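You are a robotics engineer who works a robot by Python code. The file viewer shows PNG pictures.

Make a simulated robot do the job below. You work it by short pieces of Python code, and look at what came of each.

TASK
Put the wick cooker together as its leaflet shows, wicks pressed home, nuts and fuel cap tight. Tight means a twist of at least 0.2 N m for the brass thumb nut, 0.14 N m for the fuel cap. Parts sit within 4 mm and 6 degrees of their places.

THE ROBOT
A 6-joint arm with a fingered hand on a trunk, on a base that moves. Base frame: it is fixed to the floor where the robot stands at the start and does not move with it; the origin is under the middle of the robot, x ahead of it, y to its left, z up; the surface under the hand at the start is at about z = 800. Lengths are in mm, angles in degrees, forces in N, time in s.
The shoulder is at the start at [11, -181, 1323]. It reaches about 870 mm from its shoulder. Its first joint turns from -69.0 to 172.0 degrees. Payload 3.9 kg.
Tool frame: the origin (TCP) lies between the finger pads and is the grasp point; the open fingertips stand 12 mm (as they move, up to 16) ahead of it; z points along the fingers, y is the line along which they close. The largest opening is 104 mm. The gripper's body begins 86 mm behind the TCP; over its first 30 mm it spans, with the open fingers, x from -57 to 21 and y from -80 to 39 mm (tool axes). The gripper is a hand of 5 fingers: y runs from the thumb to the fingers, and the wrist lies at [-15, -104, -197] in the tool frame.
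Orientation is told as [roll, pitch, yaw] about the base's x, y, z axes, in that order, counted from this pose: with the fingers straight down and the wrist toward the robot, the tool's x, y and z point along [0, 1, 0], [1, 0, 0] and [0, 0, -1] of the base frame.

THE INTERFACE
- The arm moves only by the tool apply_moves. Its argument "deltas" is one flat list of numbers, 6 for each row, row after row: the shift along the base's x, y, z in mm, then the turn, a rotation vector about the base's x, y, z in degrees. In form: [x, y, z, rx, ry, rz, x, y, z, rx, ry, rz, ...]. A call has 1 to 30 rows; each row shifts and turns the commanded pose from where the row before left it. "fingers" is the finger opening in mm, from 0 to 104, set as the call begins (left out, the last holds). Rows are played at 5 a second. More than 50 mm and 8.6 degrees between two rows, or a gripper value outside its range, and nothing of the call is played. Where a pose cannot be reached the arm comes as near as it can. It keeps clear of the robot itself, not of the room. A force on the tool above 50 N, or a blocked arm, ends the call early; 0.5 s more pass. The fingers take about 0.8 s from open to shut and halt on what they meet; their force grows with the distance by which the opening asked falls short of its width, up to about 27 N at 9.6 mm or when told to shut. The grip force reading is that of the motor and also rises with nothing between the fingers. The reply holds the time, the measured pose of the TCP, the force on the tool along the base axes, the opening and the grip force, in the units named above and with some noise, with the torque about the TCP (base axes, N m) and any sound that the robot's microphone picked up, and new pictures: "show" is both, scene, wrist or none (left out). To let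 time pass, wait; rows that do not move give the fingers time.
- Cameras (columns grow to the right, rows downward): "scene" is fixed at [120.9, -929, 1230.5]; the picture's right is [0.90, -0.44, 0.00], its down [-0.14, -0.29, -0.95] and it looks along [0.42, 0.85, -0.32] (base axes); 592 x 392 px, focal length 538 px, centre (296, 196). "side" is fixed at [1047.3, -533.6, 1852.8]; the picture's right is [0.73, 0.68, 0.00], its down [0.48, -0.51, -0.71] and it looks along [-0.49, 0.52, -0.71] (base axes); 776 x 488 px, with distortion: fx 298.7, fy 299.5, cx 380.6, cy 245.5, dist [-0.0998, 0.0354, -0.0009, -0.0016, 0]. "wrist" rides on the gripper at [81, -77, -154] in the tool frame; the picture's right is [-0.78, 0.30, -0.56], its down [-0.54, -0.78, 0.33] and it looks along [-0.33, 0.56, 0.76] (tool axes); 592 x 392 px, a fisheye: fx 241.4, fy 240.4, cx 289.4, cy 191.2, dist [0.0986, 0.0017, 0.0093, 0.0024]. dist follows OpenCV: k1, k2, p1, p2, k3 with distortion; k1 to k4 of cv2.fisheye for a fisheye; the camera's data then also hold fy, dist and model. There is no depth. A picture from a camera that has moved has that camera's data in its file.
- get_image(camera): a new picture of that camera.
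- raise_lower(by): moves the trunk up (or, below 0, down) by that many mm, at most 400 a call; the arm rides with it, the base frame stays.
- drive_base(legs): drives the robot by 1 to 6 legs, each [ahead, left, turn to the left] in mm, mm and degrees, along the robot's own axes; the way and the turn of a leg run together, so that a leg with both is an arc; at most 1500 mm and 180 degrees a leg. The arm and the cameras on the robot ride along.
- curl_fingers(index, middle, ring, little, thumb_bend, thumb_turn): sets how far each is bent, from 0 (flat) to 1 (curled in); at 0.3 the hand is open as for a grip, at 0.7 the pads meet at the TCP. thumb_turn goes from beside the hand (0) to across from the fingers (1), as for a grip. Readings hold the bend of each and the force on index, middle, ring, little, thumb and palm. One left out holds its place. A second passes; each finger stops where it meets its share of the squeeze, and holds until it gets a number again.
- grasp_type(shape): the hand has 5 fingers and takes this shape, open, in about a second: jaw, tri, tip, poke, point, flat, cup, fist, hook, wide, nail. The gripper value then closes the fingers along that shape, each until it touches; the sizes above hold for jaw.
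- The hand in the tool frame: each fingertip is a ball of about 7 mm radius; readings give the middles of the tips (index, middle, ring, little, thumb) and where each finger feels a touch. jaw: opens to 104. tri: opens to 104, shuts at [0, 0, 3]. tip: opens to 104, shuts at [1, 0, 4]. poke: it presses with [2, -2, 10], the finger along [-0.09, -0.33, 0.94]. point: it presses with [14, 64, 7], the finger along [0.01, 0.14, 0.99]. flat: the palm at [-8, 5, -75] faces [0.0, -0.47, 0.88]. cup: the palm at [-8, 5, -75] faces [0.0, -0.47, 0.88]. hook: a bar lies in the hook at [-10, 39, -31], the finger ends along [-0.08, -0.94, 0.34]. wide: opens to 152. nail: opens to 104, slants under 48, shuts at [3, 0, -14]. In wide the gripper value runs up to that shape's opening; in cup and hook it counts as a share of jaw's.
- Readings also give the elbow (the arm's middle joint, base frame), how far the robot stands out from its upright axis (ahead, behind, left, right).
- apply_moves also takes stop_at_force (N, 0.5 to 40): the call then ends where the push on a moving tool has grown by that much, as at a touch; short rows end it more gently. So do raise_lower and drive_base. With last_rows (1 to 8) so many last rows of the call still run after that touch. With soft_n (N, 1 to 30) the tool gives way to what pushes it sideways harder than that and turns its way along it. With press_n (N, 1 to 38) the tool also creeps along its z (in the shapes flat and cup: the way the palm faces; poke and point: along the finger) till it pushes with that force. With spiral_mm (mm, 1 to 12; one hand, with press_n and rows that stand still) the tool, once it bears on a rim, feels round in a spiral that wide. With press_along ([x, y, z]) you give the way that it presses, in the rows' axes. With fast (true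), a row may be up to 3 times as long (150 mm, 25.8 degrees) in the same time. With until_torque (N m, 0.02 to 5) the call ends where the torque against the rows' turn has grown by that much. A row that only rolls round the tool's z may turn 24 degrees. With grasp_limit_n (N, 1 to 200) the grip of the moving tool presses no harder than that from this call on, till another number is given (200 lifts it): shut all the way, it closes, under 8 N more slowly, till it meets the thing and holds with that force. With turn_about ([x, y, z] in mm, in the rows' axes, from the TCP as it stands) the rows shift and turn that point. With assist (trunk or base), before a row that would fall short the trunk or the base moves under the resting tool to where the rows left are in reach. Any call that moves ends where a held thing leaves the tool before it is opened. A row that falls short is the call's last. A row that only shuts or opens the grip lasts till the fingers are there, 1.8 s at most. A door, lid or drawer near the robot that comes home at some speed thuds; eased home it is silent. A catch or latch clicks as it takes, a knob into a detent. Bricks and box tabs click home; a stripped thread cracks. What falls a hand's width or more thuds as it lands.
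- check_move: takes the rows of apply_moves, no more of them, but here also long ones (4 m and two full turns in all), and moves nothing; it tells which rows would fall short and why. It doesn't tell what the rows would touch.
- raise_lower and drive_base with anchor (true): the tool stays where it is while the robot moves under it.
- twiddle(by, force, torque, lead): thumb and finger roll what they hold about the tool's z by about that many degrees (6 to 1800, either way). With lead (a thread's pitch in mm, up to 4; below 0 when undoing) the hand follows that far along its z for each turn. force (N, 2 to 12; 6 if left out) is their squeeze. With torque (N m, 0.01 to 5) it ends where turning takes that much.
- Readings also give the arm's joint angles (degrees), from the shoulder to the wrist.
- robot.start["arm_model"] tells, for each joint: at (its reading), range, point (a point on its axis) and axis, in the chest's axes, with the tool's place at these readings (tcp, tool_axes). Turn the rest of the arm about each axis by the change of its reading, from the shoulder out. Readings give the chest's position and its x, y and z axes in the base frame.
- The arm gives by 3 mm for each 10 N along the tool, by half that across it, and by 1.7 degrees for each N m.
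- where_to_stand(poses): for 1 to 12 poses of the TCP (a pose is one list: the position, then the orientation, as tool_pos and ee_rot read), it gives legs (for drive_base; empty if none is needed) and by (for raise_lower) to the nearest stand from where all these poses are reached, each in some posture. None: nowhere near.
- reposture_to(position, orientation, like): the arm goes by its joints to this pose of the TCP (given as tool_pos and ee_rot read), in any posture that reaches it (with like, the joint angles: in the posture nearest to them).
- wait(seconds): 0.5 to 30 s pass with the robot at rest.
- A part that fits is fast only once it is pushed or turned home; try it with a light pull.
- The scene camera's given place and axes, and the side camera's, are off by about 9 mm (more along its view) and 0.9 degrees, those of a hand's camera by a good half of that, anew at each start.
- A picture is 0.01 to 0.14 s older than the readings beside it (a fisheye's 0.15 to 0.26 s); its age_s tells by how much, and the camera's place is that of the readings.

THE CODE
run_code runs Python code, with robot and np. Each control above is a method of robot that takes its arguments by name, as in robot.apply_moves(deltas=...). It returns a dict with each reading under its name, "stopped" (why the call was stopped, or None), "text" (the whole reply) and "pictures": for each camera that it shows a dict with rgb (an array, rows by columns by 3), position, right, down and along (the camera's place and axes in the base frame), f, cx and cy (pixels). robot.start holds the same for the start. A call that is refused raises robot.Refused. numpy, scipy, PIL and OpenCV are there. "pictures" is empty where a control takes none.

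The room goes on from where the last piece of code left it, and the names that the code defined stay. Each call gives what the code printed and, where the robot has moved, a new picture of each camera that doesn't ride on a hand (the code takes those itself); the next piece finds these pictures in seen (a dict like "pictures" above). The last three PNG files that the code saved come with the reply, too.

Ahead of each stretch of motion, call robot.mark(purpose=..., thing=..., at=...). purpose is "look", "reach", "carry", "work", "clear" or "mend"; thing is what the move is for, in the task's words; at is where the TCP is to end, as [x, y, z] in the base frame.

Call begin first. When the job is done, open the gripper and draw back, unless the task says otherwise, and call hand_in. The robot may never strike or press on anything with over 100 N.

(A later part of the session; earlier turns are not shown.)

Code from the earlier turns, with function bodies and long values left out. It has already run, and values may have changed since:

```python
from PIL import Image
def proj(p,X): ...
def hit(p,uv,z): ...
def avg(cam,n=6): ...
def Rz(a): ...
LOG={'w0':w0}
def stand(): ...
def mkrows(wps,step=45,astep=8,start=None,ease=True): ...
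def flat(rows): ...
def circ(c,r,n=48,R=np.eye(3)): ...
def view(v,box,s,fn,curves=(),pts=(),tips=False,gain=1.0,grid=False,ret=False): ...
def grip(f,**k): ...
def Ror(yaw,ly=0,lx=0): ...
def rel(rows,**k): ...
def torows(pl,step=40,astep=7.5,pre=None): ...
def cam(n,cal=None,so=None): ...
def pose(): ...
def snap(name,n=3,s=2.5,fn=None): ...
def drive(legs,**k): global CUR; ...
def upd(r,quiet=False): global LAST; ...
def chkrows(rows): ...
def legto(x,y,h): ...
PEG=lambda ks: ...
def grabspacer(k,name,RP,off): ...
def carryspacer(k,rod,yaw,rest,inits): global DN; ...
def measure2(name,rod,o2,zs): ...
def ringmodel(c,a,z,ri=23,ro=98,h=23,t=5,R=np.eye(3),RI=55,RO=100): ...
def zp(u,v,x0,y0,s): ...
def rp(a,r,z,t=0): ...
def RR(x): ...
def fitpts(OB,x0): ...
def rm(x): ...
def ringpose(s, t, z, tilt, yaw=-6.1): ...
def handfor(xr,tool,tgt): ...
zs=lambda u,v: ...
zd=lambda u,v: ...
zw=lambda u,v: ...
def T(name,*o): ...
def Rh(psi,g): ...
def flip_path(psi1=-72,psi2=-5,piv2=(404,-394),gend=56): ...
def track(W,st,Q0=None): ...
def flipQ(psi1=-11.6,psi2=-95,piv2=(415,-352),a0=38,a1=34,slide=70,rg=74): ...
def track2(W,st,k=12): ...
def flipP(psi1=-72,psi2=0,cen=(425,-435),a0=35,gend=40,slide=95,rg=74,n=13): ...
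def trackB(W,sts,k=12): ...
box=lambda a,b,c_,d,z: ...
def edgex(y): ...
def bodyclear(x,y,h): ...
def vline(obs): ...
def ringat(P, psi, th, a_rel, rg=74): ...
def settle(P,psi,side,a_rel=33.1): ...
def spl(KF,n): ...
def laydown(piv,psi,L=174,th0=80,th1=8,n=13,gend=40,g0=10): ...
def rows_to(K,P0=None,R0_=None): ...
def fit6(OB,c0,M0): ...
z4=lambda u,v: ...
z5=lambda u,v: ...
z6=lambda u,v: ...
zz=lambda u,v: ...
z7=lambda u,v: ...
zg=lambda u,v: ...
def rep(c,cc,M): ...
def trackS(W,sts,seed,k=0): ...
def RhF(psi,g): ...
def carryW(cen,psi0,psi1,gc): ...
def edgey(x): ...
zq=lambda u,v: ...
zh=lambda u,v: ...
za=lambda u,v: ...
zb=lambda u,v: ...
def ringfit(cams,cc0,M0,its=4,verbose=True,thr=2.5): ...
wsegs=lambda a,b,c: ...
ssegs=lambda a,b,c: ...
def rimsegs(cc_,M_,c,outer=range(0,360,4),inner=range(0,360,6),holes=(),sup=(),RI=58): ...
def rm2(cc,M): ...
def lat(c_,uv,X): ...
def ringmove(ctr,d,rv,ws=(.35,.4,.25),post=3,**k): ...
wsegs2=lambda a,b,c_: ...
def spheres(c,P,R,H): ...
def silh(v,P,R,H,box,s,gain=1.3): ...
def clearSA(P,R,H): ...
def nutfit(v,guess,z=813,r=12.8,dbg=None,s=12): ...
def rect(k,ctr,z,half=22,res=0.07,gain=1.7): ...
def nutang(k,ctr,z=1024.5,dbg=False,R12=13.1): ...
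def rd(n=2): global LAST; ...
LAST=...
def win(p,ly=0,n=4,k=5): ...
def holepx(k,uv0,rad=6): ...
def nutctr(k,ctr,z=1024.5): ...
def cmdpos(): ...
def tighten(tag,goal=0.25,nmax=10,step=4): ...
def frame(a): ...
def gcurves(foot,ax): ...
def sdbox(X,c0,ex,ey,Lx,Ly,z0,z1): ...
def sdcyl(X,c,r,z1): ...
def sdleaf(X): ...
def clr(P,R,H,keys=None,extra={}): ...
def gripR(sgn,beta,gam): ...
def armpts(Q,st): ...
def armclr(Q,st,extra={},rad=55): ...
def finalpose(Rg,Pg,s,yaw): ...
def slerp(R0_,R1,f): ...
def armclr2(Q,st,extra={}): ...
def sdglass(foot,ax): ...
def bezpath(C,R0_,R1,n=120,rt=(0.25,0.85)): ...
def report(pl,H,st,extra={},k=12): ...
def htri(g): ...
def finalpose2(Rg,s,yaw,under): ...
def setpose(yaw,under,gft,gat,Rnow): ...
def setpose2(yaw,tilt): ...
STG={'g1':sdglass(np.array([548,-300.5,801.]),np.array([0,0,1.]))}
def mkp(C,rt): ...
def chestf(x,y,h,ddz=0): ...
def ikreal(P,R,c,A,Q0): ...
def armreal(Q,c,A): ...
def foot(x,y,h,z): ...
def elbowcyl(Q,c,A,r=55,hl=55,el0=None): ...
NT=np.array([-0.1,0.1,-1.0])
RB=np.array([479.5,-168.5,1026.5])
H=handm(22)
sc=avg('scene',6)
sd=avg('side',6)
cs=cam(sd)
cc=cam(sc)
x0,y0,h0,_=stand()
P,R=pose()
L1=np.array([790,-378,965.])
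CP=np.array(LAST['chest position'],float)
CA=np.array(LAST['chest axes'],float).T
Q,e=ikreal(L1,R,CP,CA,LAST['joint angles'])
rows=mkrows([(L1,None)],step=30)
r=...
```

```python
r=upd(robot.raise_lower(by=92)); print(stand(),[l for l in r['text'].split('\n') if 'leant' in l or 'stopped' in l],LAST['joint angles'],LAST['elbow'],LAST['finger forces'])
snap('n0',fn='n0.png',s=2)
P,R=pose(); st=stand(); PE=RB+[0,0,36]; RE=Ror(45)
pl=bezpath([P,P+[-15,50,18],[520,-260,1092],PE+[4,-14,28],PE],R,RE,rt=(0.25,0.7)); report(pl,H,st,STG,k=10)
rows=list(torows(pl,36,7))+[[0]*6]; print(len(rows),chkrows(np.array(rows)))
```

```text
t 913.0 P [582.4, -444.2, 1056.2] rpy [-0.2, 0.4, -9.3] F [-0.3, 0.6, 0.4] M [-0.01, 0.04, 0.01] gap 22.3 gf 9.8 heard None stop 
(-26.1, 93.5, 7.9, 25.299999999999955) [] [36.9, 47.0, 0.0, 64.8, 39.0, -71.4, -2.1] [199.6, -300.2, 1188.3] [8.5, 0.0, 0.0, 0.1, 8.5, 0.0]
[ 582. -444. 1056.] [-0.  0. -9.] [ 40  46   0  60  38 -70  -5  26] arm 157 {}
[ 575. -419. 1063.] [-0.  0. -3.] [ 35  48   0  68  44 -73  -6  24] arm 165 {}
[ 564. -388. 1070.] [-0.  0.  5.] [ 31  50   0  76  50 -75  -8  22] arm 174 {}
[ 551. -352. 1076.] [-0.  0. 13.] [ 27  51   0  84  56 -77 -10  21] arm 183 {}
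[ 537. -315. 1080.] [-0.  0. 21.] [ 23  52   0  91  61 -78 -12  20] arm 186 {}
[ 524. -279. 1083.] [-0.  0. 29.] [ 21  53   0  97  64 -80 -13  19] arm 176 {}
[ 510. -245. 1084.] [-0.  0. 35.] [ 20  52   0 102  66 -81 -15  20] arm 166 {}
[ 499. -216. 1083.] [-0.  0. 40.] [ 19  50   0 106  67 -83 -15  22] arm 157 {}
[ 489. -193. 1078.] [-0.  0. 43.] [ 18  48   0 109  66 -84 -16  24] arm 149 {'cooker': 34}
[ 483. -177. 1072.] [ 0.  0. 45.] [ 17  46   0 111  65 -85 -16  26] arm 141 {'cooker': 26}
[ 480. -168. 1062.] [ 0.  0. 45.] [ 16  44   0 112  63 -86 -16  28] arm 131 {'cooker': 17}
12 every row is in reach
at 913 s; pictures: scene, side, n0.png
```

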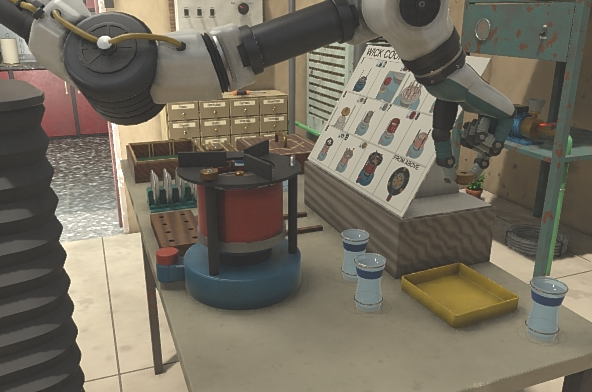

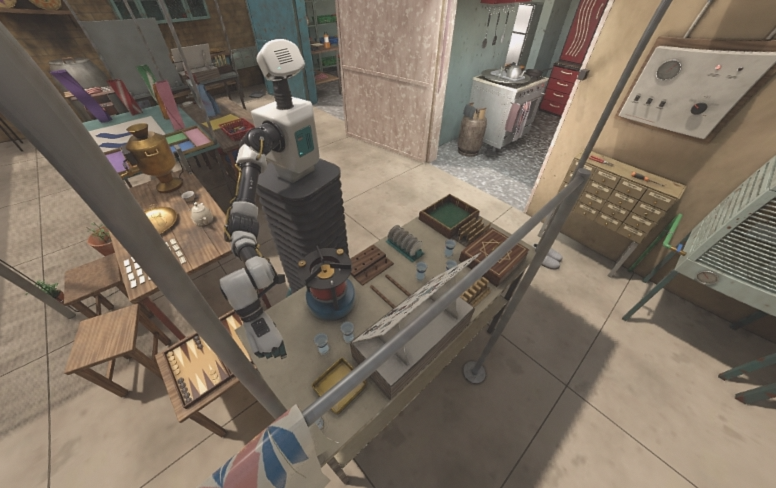

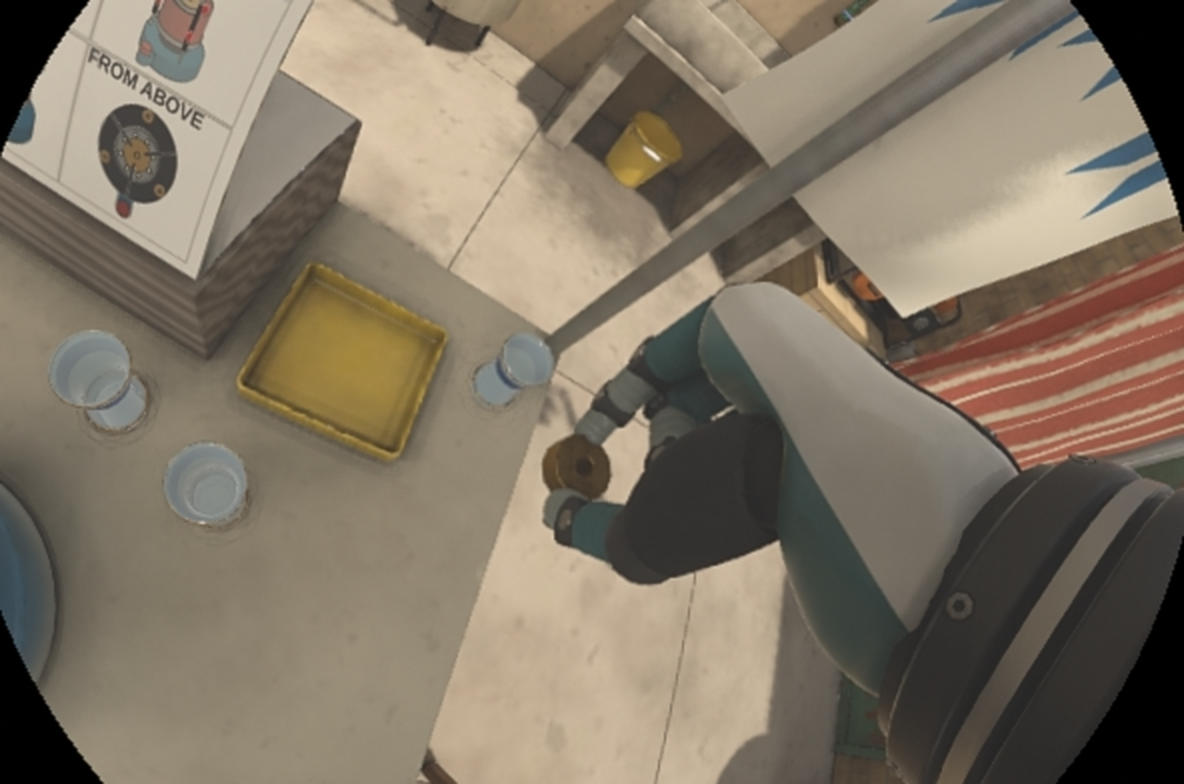

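```python
robot.mark(purpose='carry',thing='brass thumb nut',at=[479,-168,1027])
r=upd(robot.apply_moves(deltas=flat(rows))); print(LAST['joint angles'],cmdpos(),LAST['finger forces'],[l for l in r['text'].split('\n') if 'allow' in l])
snap('n1',n=5); SC1=avg('scene',10); P,R=pose()
view('n1',(235,200,325,280),11,'n1z.png',pts=[RB,P+R@NT],gain=1.4)
u,v=proj(cam(SC1),RB)[0]; bx=(int(u)-30,int(v)-45,int(u)+30,int(v)+25); print(bx)
view(SC1,bx,14,'n1s.png',pts=[RB,P+R@NT],gain=1.3)
```

```text
t 916.2 P [479.2, -166.8, 1065.7] rpy [0.0, -0.1, 45.0] F [0.6, 0.0, -0.1] M [-0.02, -0.05, 0.02] gap 21.8 gf 10.7 heard None stop 
[15.5, 44.4, 0.0, 114.4, 62.7, -86.1, -14.7] [ 479.9 -167.3 1064.1] [8.3, 0.0, 0.1, 0.0, 8.3, 0.0] ["joints allow a turn about the tool's z of: [120.0, -50.0]"]
(261, 110, 321, 180)
at 916 s; pictures: scene, side, n1z.png, n1s.png
```

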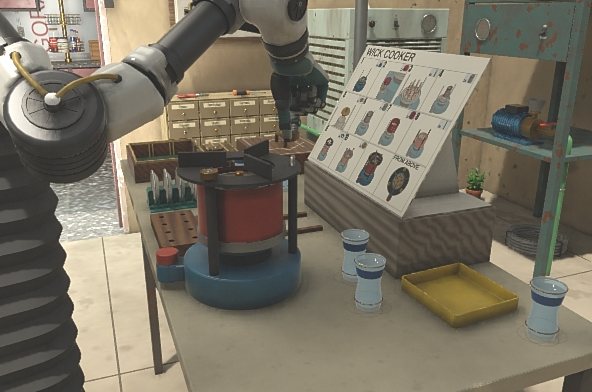

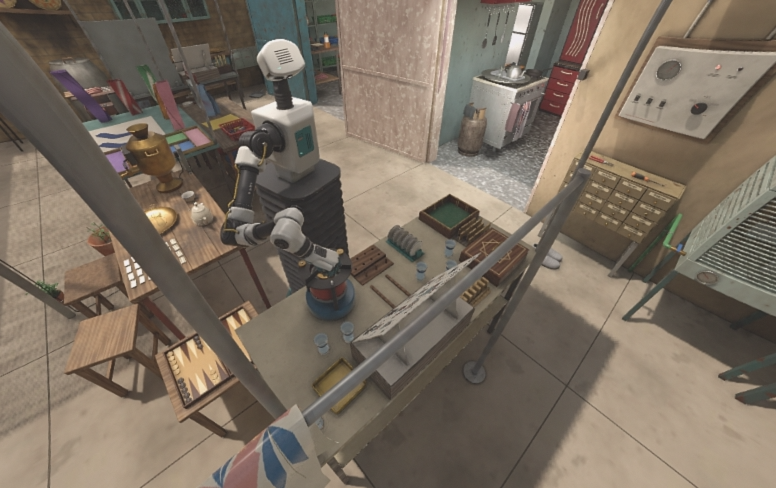

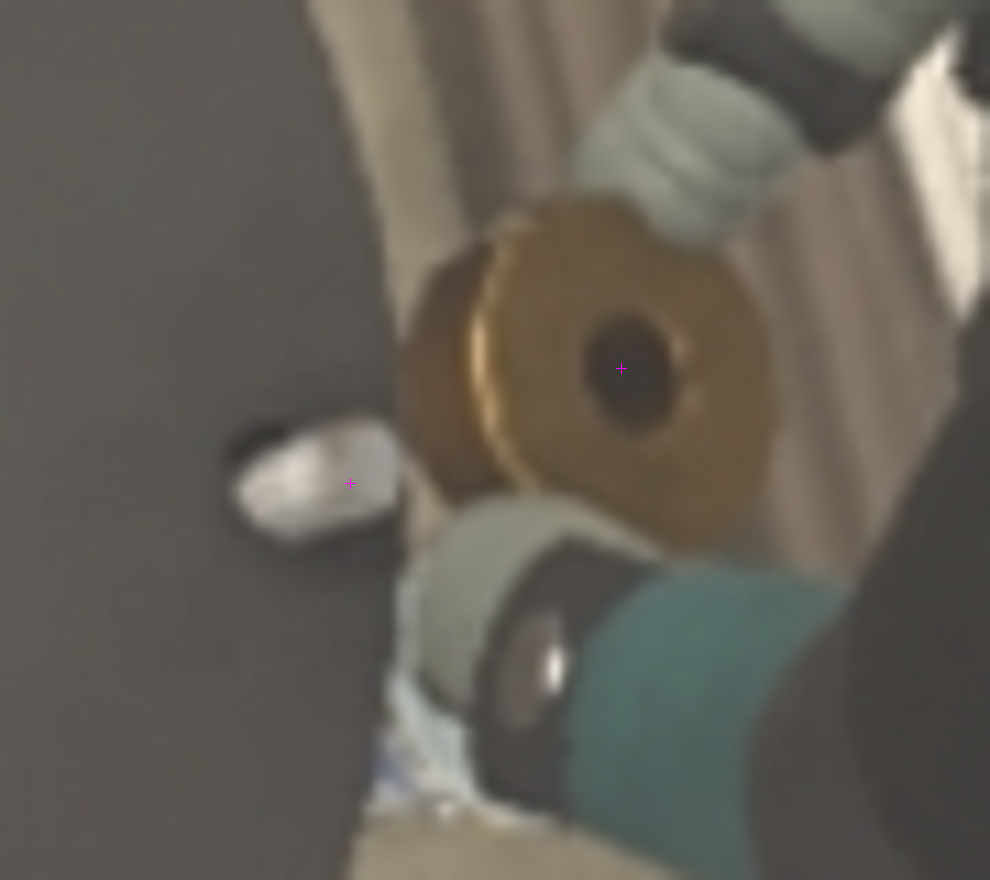

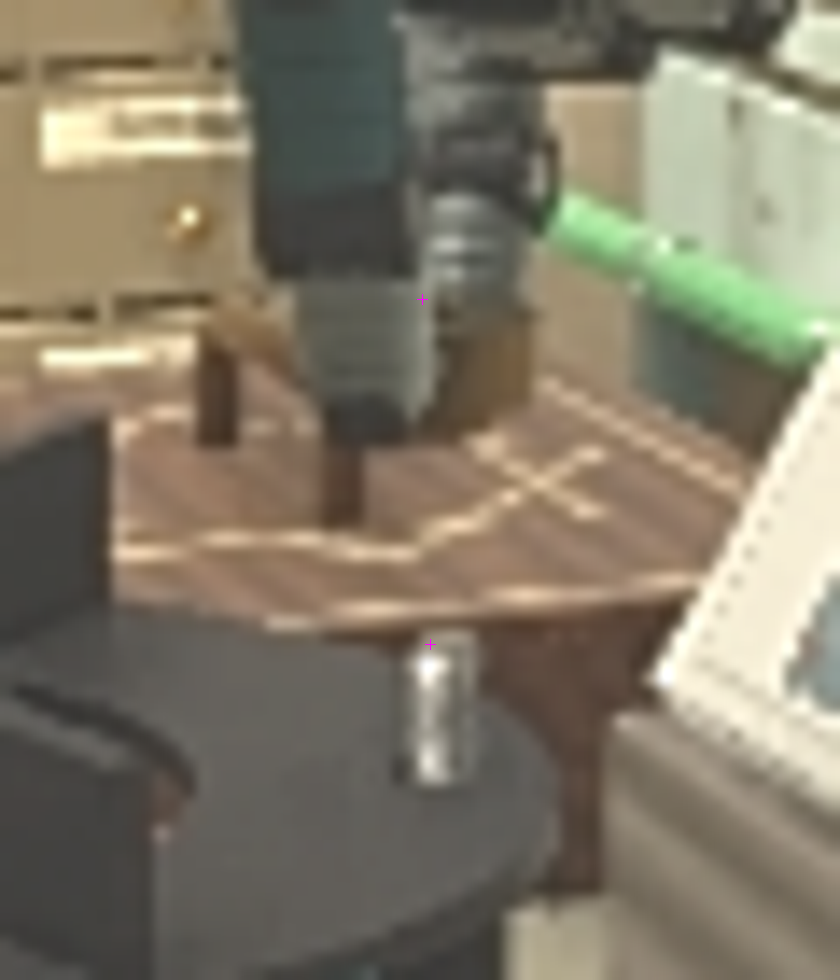

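```python
c=cam('n1'); cc=cam(SC1); P,R=c['tool']
ur=zp(362,466,235,200,11); un=holepx('n1',(292,233.4),rad=7); print(ur,un)
Xr=T('rod',(c,ur),(cc,zp(441,645,261,110,14))); Xn=T('nut',(c,un),(cc,zp(418,312,261,110,14)))
print('diff',Xr-Xn)
for z_ in (1025.5,1026.5,1027.5): print(z_,'rod in tool',R.T@(hit(c,ur,z_)-P))
for dz in (0,1,2): print('nut in tool',R.T@(hit(c,un,P[2]+dz)-P))
Xw=hit(c,ur,1026.5)
view('n1',(250,230,280,252),30,'n1z.png',curves=[circ(Xw,3.7),circ(Xw-[0,0,16.5],4)],pts=[Xw],gain=1.2)
print(P,LAST['tool_pos'],cmdpos())
```

```text
[267.5 241.9] [291.8 233.5]
rod [ 481.3 -167.4 1026. ] [[-0.0, 0.0], [-0.0, -0.0]]
nut [ 479.4 -167.1 1065.9] [[-1.2, 0.1], [0.4, -0.3]]
diff [  2.   -0.3 -39.9]
1025.5 rod in tool [-1.8  1.1 40. ]
1026.5 rod in tool [-1.4  0.7 39. ]
1027.5 rod in tool [-1.   0.3 38. ]
nut in tool [-1.1  0.6 -0. ]
nut in tool [-0.6  0.1 -1. ]
nut in tool [-0.  -0.5 -2. ]
[ 479.6 -167.  1065.5] [479.2, -166.8, 1065.7] [ 479.9 -167.3 1064.1]
at 916 s; pictures: scene, side, n1z.png
```

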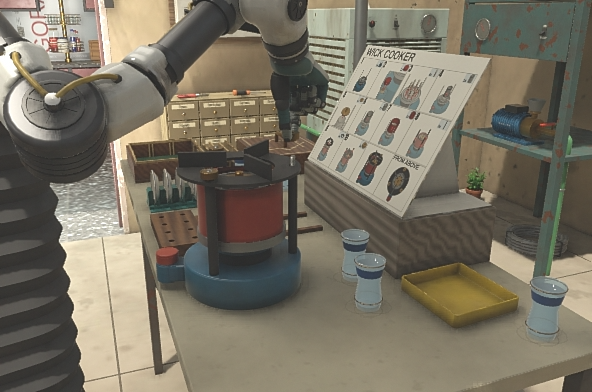

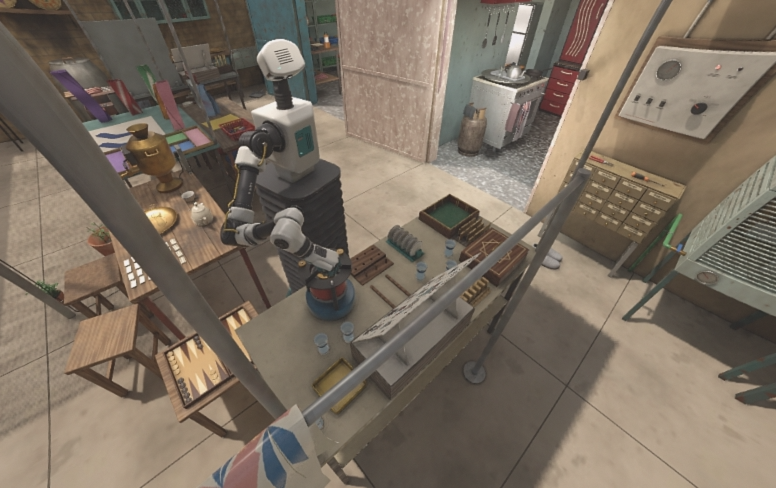

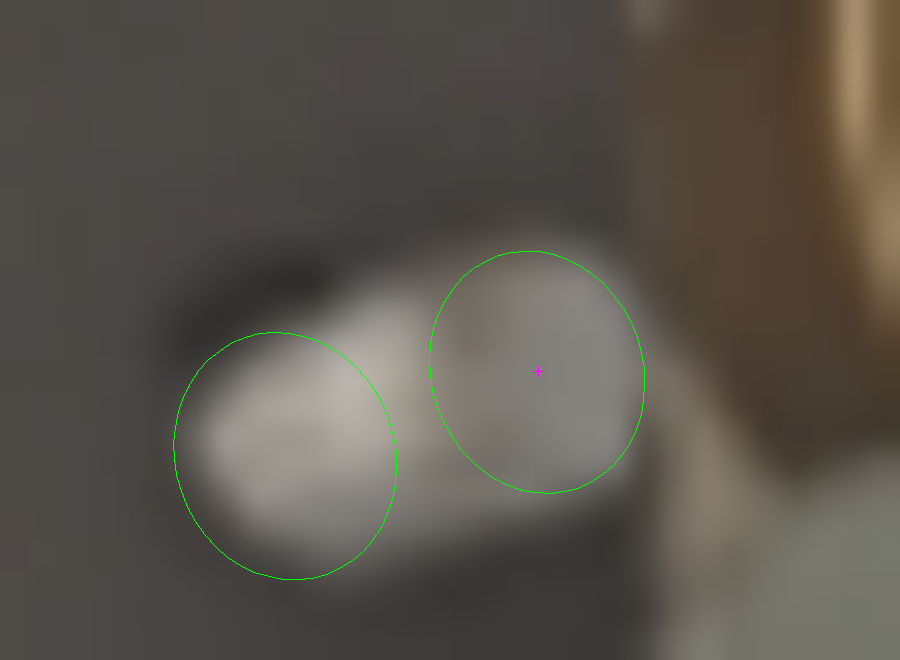

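```python
r=rel([[0.8,0,-10],[0.3,0,-8],[0,0,-3.5],[0,0,0]]); print(cmdpos())
snap('n2',n=4); SC2=avg('scene',10); P,R=pose()
view(SC2,bx,14,'n2s.png',gain=1.3); view('n2',(235,200,325,280),11,'n2z.png',gain=1.4,curves=[circ(Xw-[0,0,16.5],4)])
c=cam('n2'); un=holepx('n2',(292,233.4),rad=7); print(un,hit(c,un,c['tool'][0][2]+1),Xw)
```

```text
t 917.2 P [481.4, -167.3, 1044.2] rpy [0.0, -0.1, 45.0] F [-0.9, 0.3, -0.8] M [0.0, 0.0, -0.01] gap 21.3 gf 10.4 heard None stop 
[ 480.9 -167.3 1042.9]
[291.2 233.5] [ 481.8 -166.8 1044.4] [ 481.1 -167.4 1026.5]
at 917 s; pictures: scene, side, n2s.png, n2z.png
```

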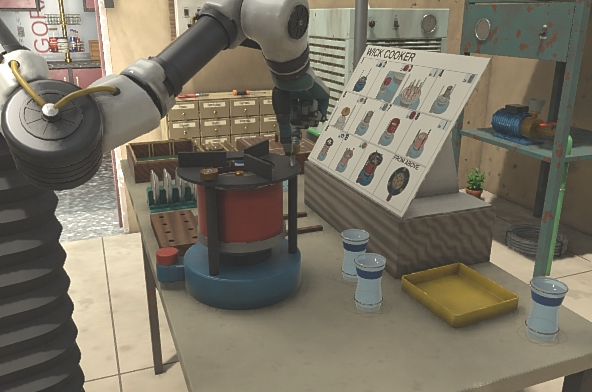

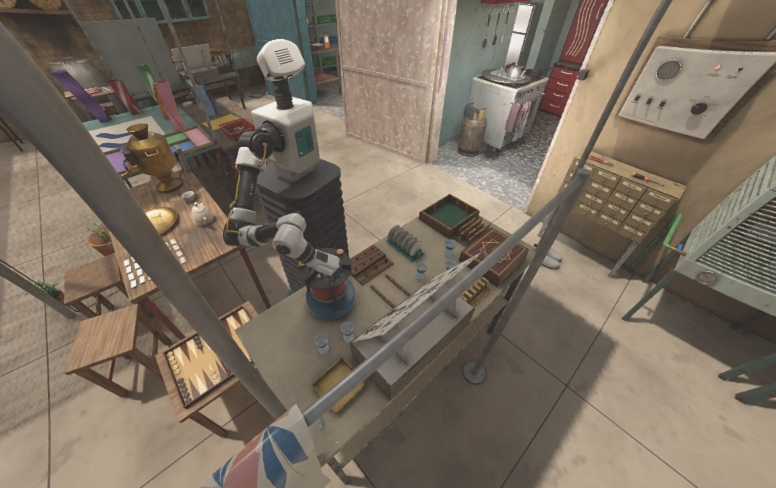

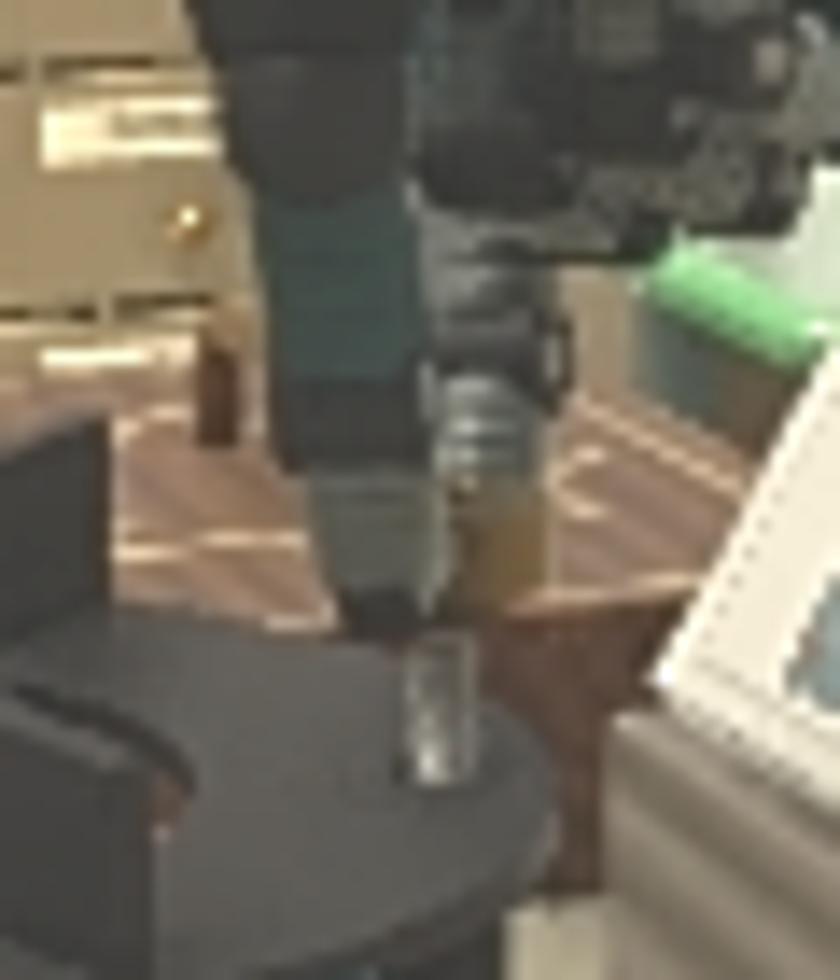

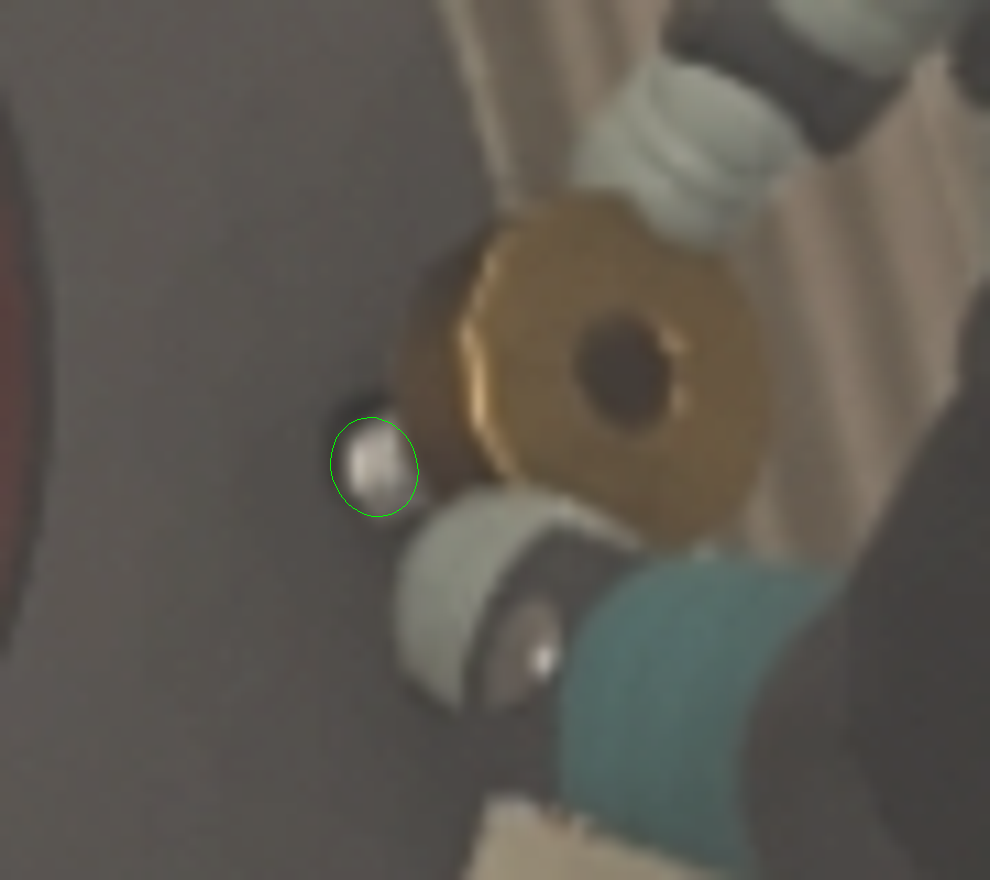

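```python
for k in ('m6','m8','n0','n1','n2'): print(k,LOG[k]['tips'][0],LOG[k]['tips'][4],holepx(k,(291.5,233.4),rad=7))
print(LAST['touch'],LAST['finger forces'])
ims=[view(k,(260,205,320,270),7,None,gain=1.5,ret=True) for k in ('m8','n1','n2')]
im=Image.new('RGB',(420*3,455)); [im.paste(i_,(420*j,0)) for j,i_ in enumerate(ims)]; im.save('cmp.png')
```

```text
m6 [1.1, 18.2, 3.6] [0.7, -17.0, 2.7] [291.4 233.2]
m8 [1.1, 18.2, 3.6] [0.7, -17.0, 2.7] [291.3 233.1]
n0 [1.1, 18.2, 3.6] [0.7, -17.0, 2.7] [291.5 233.3]
n1 [1.1, 18.2, 3.6] [0.7, -17.0, 2.7] [291.8 233.5]
n2 [1.1, 18.2, 3.6] [0.7, -17.0, 2.7] [291.2 233.5]
[[0.0, 13.7, 4.2], None, None, None, [1.1, -11.5, 2.8]] [8.3, 0.0, 0.1, 0.0, 8.3, 0.0]
at 917 s; pictures: cmp.png
```

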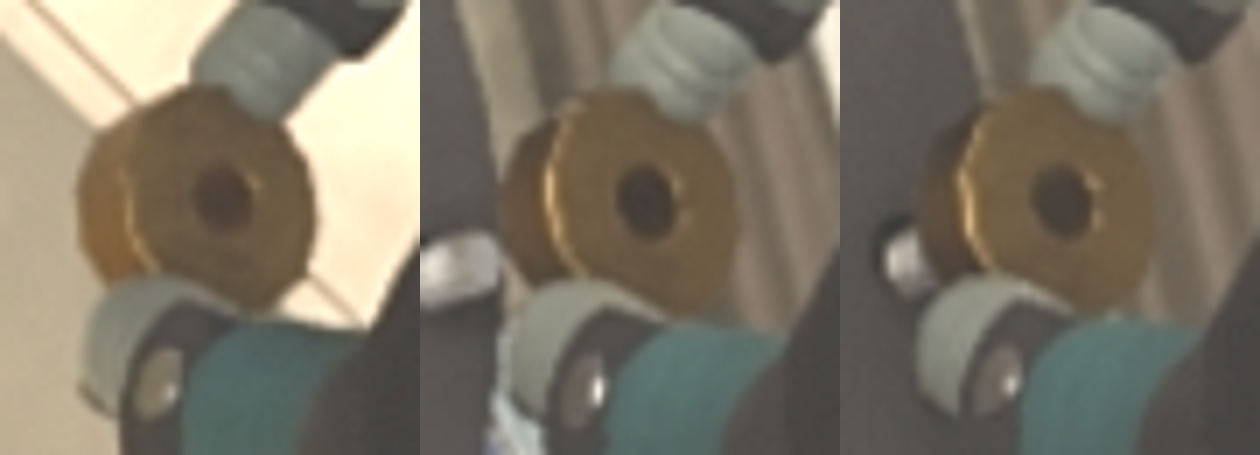

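```python
r=rel([[0.1,-0.5,-1.6],[0,0,-1.6]]+[[0,0,-1.4]]*9,stop_at_force=3.5); print(cmdpos(),LAST['finger forces'],LAST['touch'])
snap('n3',n=4); SC3=avg('scene',8)
view(SC3,bx,14,'n3s.png',gain=1.3); view('n3',(235,200,325,280),11,'n3z.png',gain=1.4); print(holepx('n3',(292,233.4),rad=7))
```

```text
t 919.6 P [481.6, -167.4, 1027.5] rpy [0.0, -0.1, 45.0] F [-0.7, 0.1, 0.7] M [-0.05, -0.01, -0.02] gap 21.7 gf 10.3 heard None stop 
[ 481.3 -168.1 1026.9] [8.6, 0.0, 0.0, 0.0, 8.7, 0.1] [[-0.1, 14.3, 3.8], None, None, None, [1.2, -12.0, 2.9]]
[291.9 233.2]
at 920 s; pictures: scene, side, n3s.png, n3z.png
```

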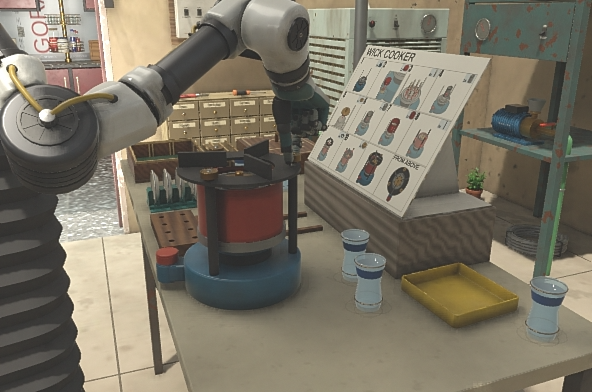

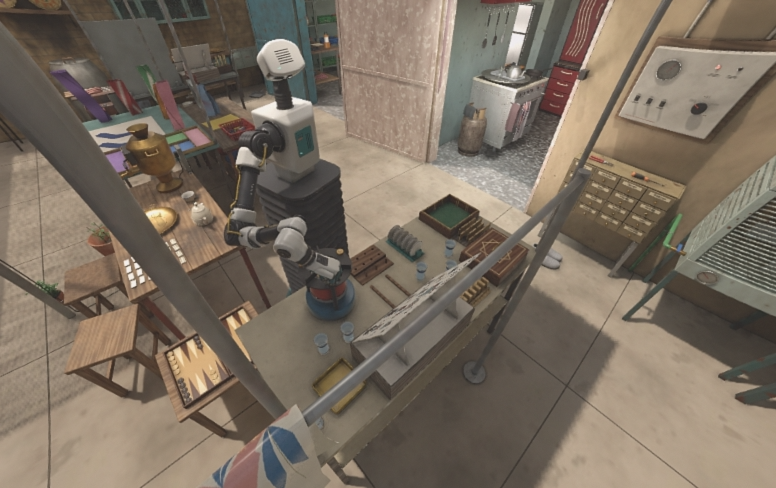

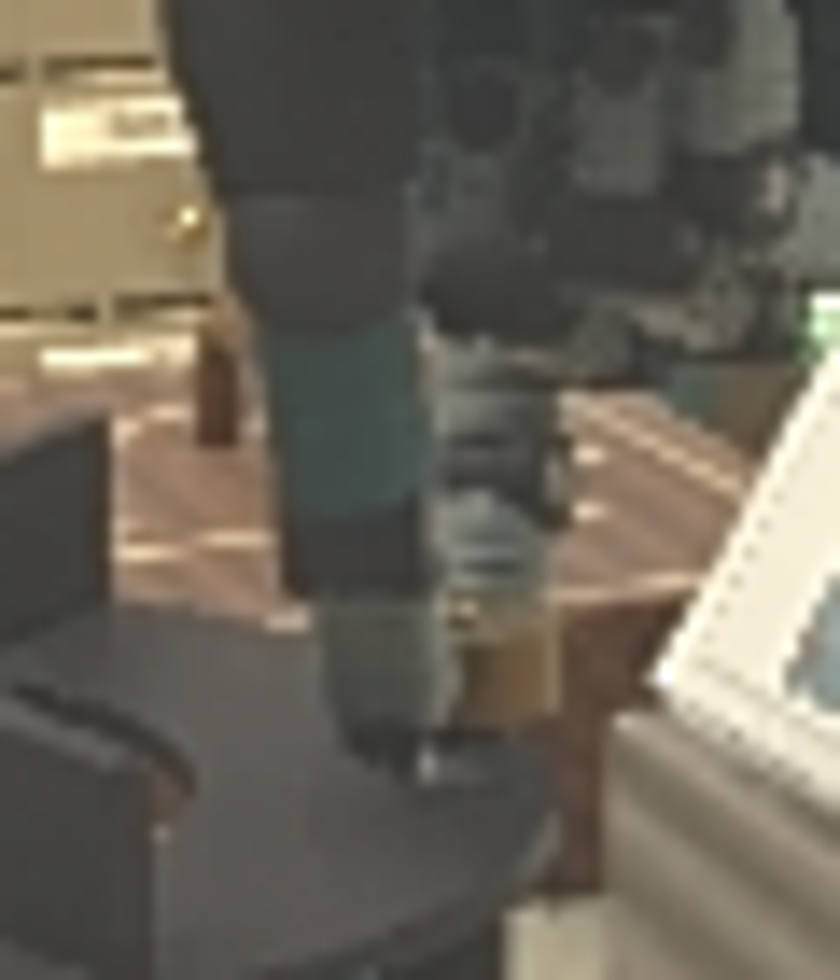

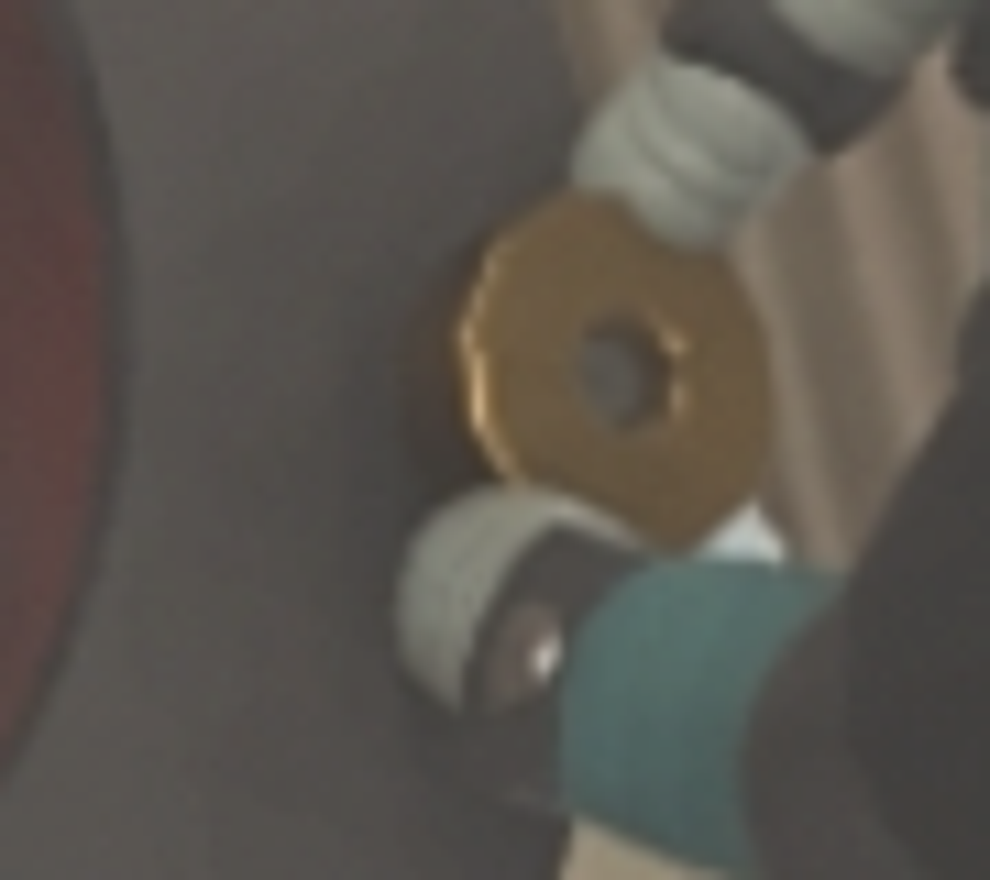

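```python
r=rel([[0,0,-0.6]]*5,stop_at_force=2.5); print(cmdpos(),LAST['finger forces'],LAST['touch'],LAST['fingertips'][0],LAST['fingertips'][4])
snap('n4',n=4); view('n4',(235,200,325,280),11,'n4z.png',gain=1.4)
```

```text
t 921.0 P [481.4, -167.2, 1027.4] rpy [0.1, -0.1, 44.9] F [-0.1, -1.1, 1.7] M [-0.01, 0.0, -0.03] gap 21.9 gf 9.8 heard None stop stopped in row 4: the force on the tool changed by as much as was aske
[ 481.5 -168.1 1028.1] [8.5, 0.0, 0.0, 0.1, 8.9, 0.0] [[0.3, 12.4, 4.0], None, None, None, [1.7, -12.1, 3.6]] [1.1, 18.2, 3.6] [0.3, -17.3, 3.6]
at 921 s; pictures: scene, side, n4z.png
```

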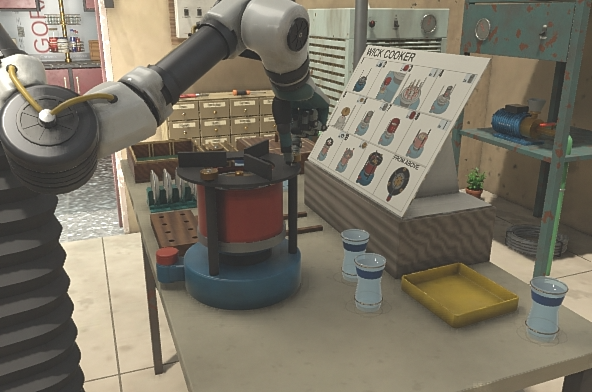

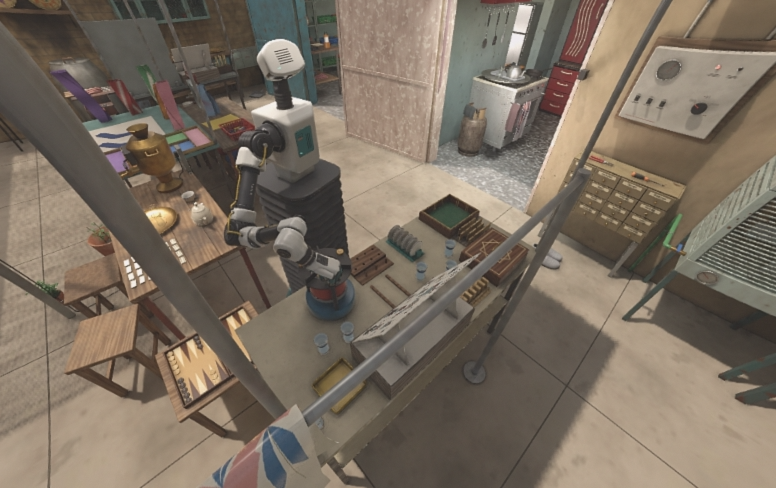

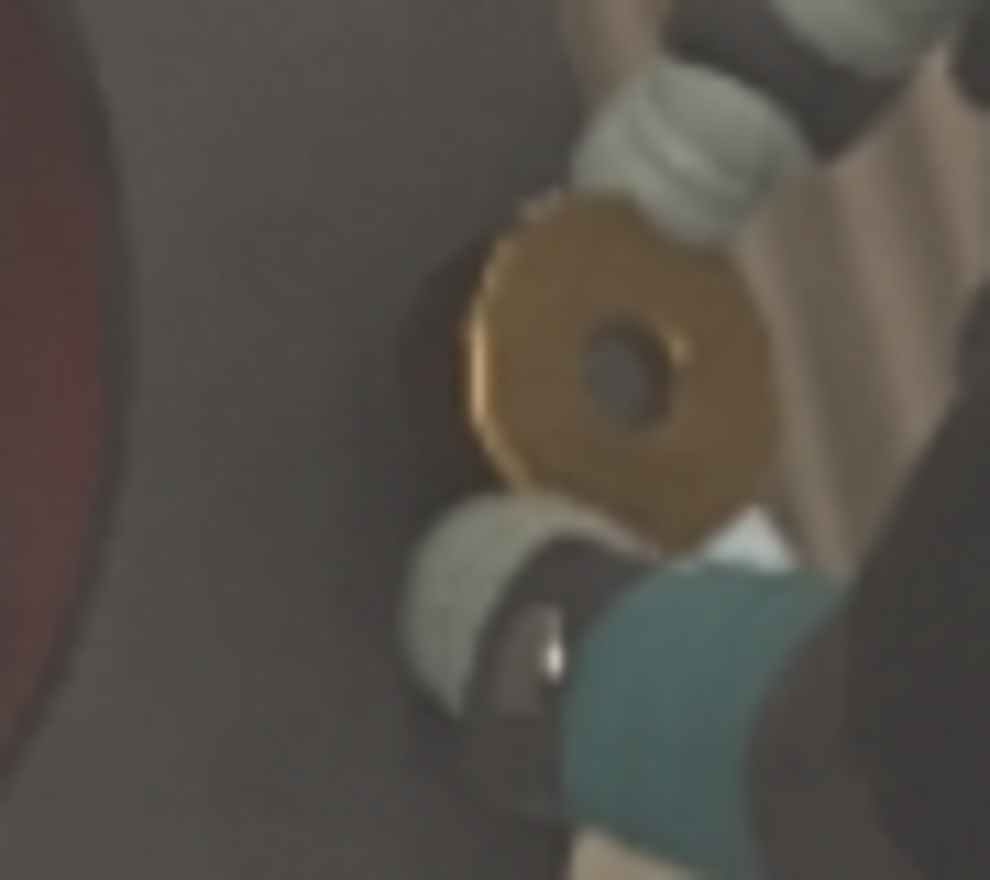

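```python
robot.mark(purpose='work',thing='brass thumb nut',at=[481,-167,1024])
r=grip(21,grasp_limit_n=200); print(LAST['finger forces'])
r=upd(robot.twiddle(by=720,force=8,lead=1)); print([l for l in r['text'].split('\n') if not l.startswith(('chest','stands','robot x','trunk','bend','elbow'))])
snap('n5',n=4); SC5=avg('scene',8); view('n5',(235,200,325,280),11,'n5z.png',gain=1.4); view(SC5,bx,14,'n5s.png',gain=1.3)
nutctr('n5',(481.4,-167.3),z=1025.8); print(cmdpos())
```

```text
t 921.7 P [481.8, -167.0, 1027.2] rpy [0.1, -0.1, 44.9] F [-0.2, 0.4, 0.8] M [-0.05, 0.03, 0.02] gap 24.4 gf 8.0 heard None stop 
[4.8, 0.1, 0.0, 0.1, 4.4, 0.0]
t 955.8 P [481.6, -167.4, 1026.3] rpy [0.0, -0.1, 44.9] F [-0.4, 0.9, 0.0] M [0.01, -0.03, 0.01] gap 31.0 gf 0.0 heard None stop 
['clock: 955.8', 'tool_pos: [481.6, -167.4, 1026.3]', 'ee_rot: [0.0, -0.1, 44.9]', 'wrist_force: [-0.4, 0.9, 0.0]', 'moment: [0.01, -0.03, 0.01]', 'finger_gap: 31.0', 'gripper_force: 0.0', 'shape: tip', 'finger forces: [0.0, 0.0, 0.1, 0.0, 0.0, 0.1]', 'fingertips: [[3.9, 22.2, 4.1], [-8.3, -2.6, -51.3], [-25.4, -5.4, -58.9], [-35.8, -7.0, -65.4], [-4.2, -21.4, 2.6]]', 'joint angles: [12.8, 41.0, 0.0, 111.3, 59.2, -83.3, -19.0]', 'stops so far: 2', 'fingers rolled: 721.0', 'strokes: 17']
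n5 ctr [ 481.1 -168.1] in tool [ 0.3 -1.  -0.1] TCP [ 482.  -167.7 1025.7]
[ 480.8 -167.9 1025.8]
at 956 s; pictures: scene, side, n5z.png, n5s.png
```

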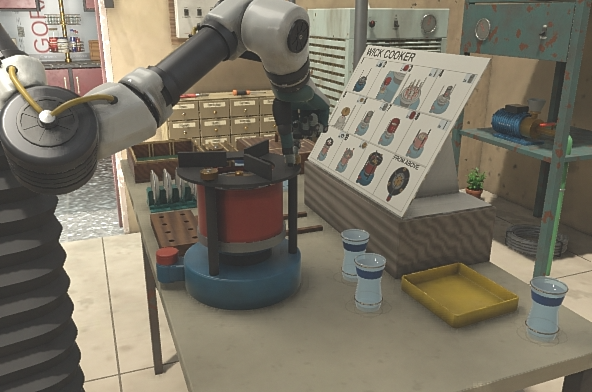

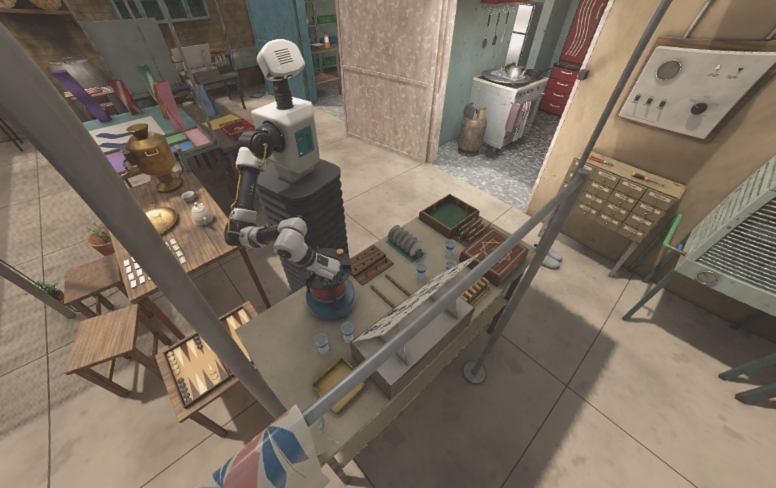

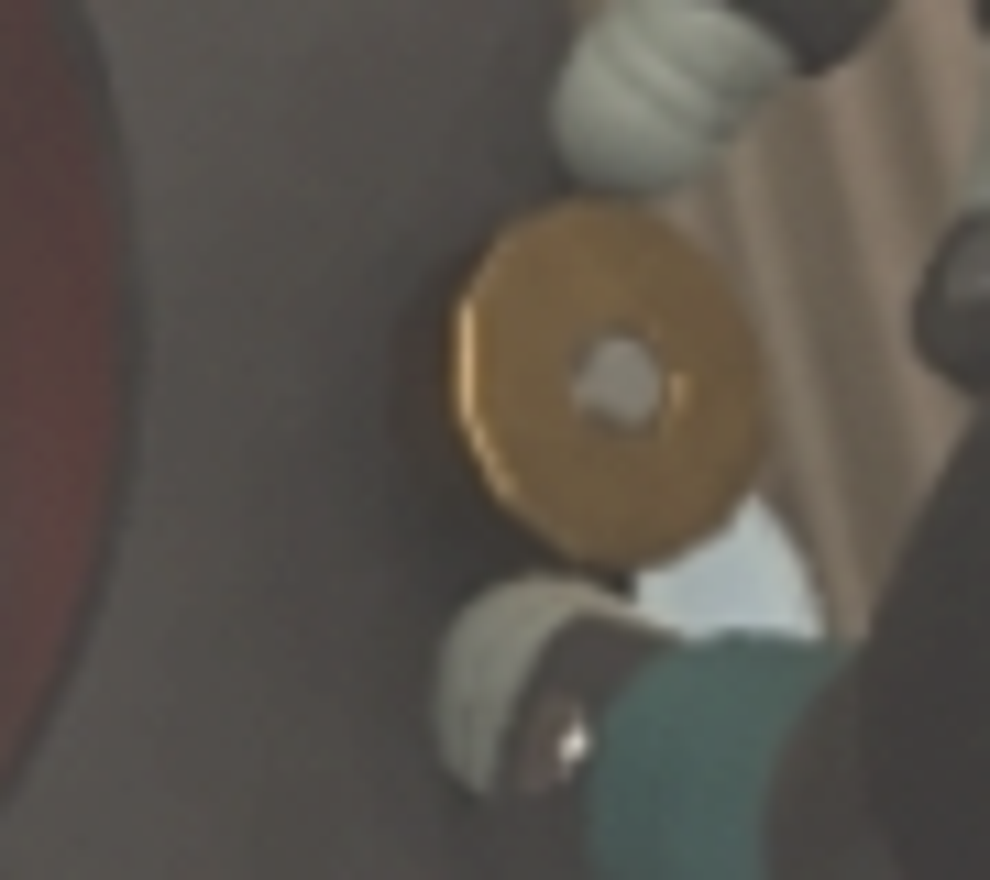

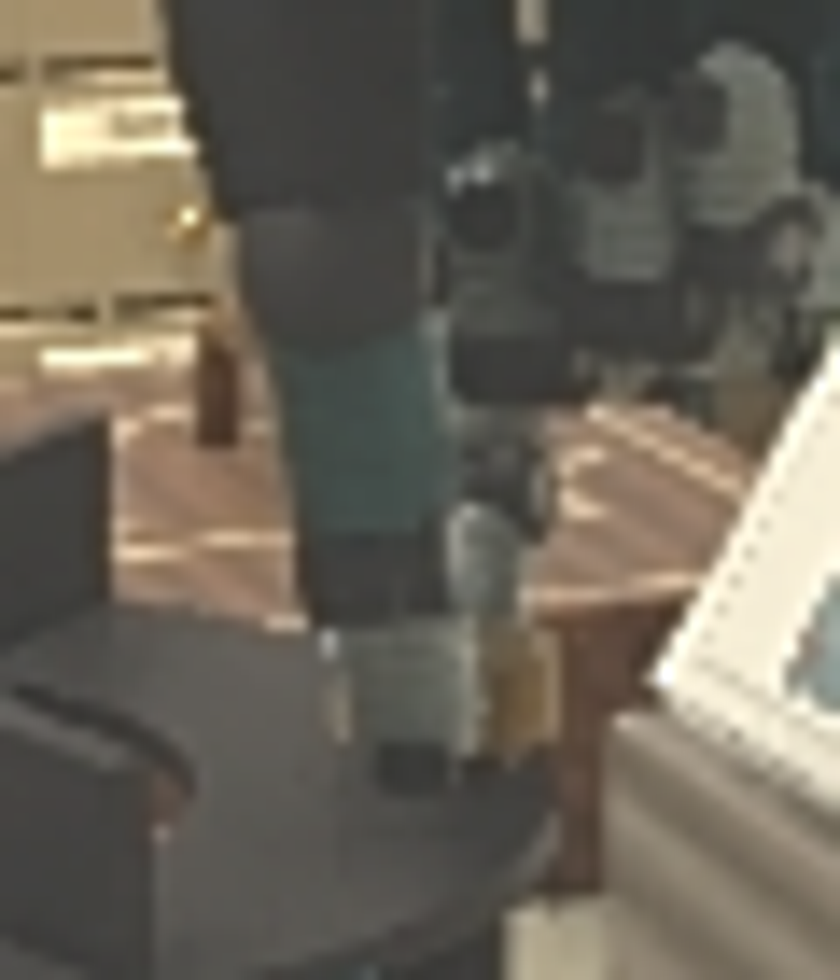

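```python
r=upd(robot.twiddle(by=600,force=8,lead=1.1)); print([l for l in r['text'].split('\n') if not l.startswith(('chest','stands','robot x','trunk','bend','elbow','clock','tool_pos','ee_rot'))])
snap('n6',n=4); SC6=avg('scene',8); view('n6',(235,200,325,280),11,'n6z.png',gain=1.4); view(SC6,bx,14,'n6s.png',gain=1.3)
nutctr('n6',(481.4,-167.3),z=1024.5); print(cmdpos())
```

```text
t 1013.4 P [480.3, -164.0, 1021.9] rpy [1.3, -0.4, 41.3] F [0.2, 0.0, -0.1] M [-0.04, 0.03, -0.02] gap 34.5 gf 0.1 heard None stop it turns too hard, or the strokes slip, at about 0.40 N m
['wrist_force: [0.2, 0.0, -0.1]', 'mean force: [-0.57, 0.14, 1.95]', 'moment: [-0.04, 0.03, -0.02]', 'finger_gap: 34.5', 'gripper_force: 0.1', 'shape: tip', 'finger forces: [0.0, 0.0, 0.1, 0.0, 0.1, 0.1]', 'fingertips: [[0.8, 23.9, 4.9], [-9.5, -3.1, -47.4], [-25.0, -6.9, -55.0], [-37.1, -8.3, -61.4], [0.5, -24.5, 3.2]]', 'joint angles: [11.7, 40.4, 0.0, 111.8, 57.4, -82.1, -15.2]', 'stops so far: 2', 'fingers rolled: 550.0', 'strokes: 15', 'stopped: it turns too hard, or the strokes slip, at about 0.40 N m']
n6 ctr [ 480.6 -167.8] in tool [-2.5 -2.6 -3.1] TCP [ 480.8 -164.1 1021.5]
[ 480.9 -164.7 1021.8]
at 1013 s; pictures: scene, side, n6z.png, n6s.png
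```

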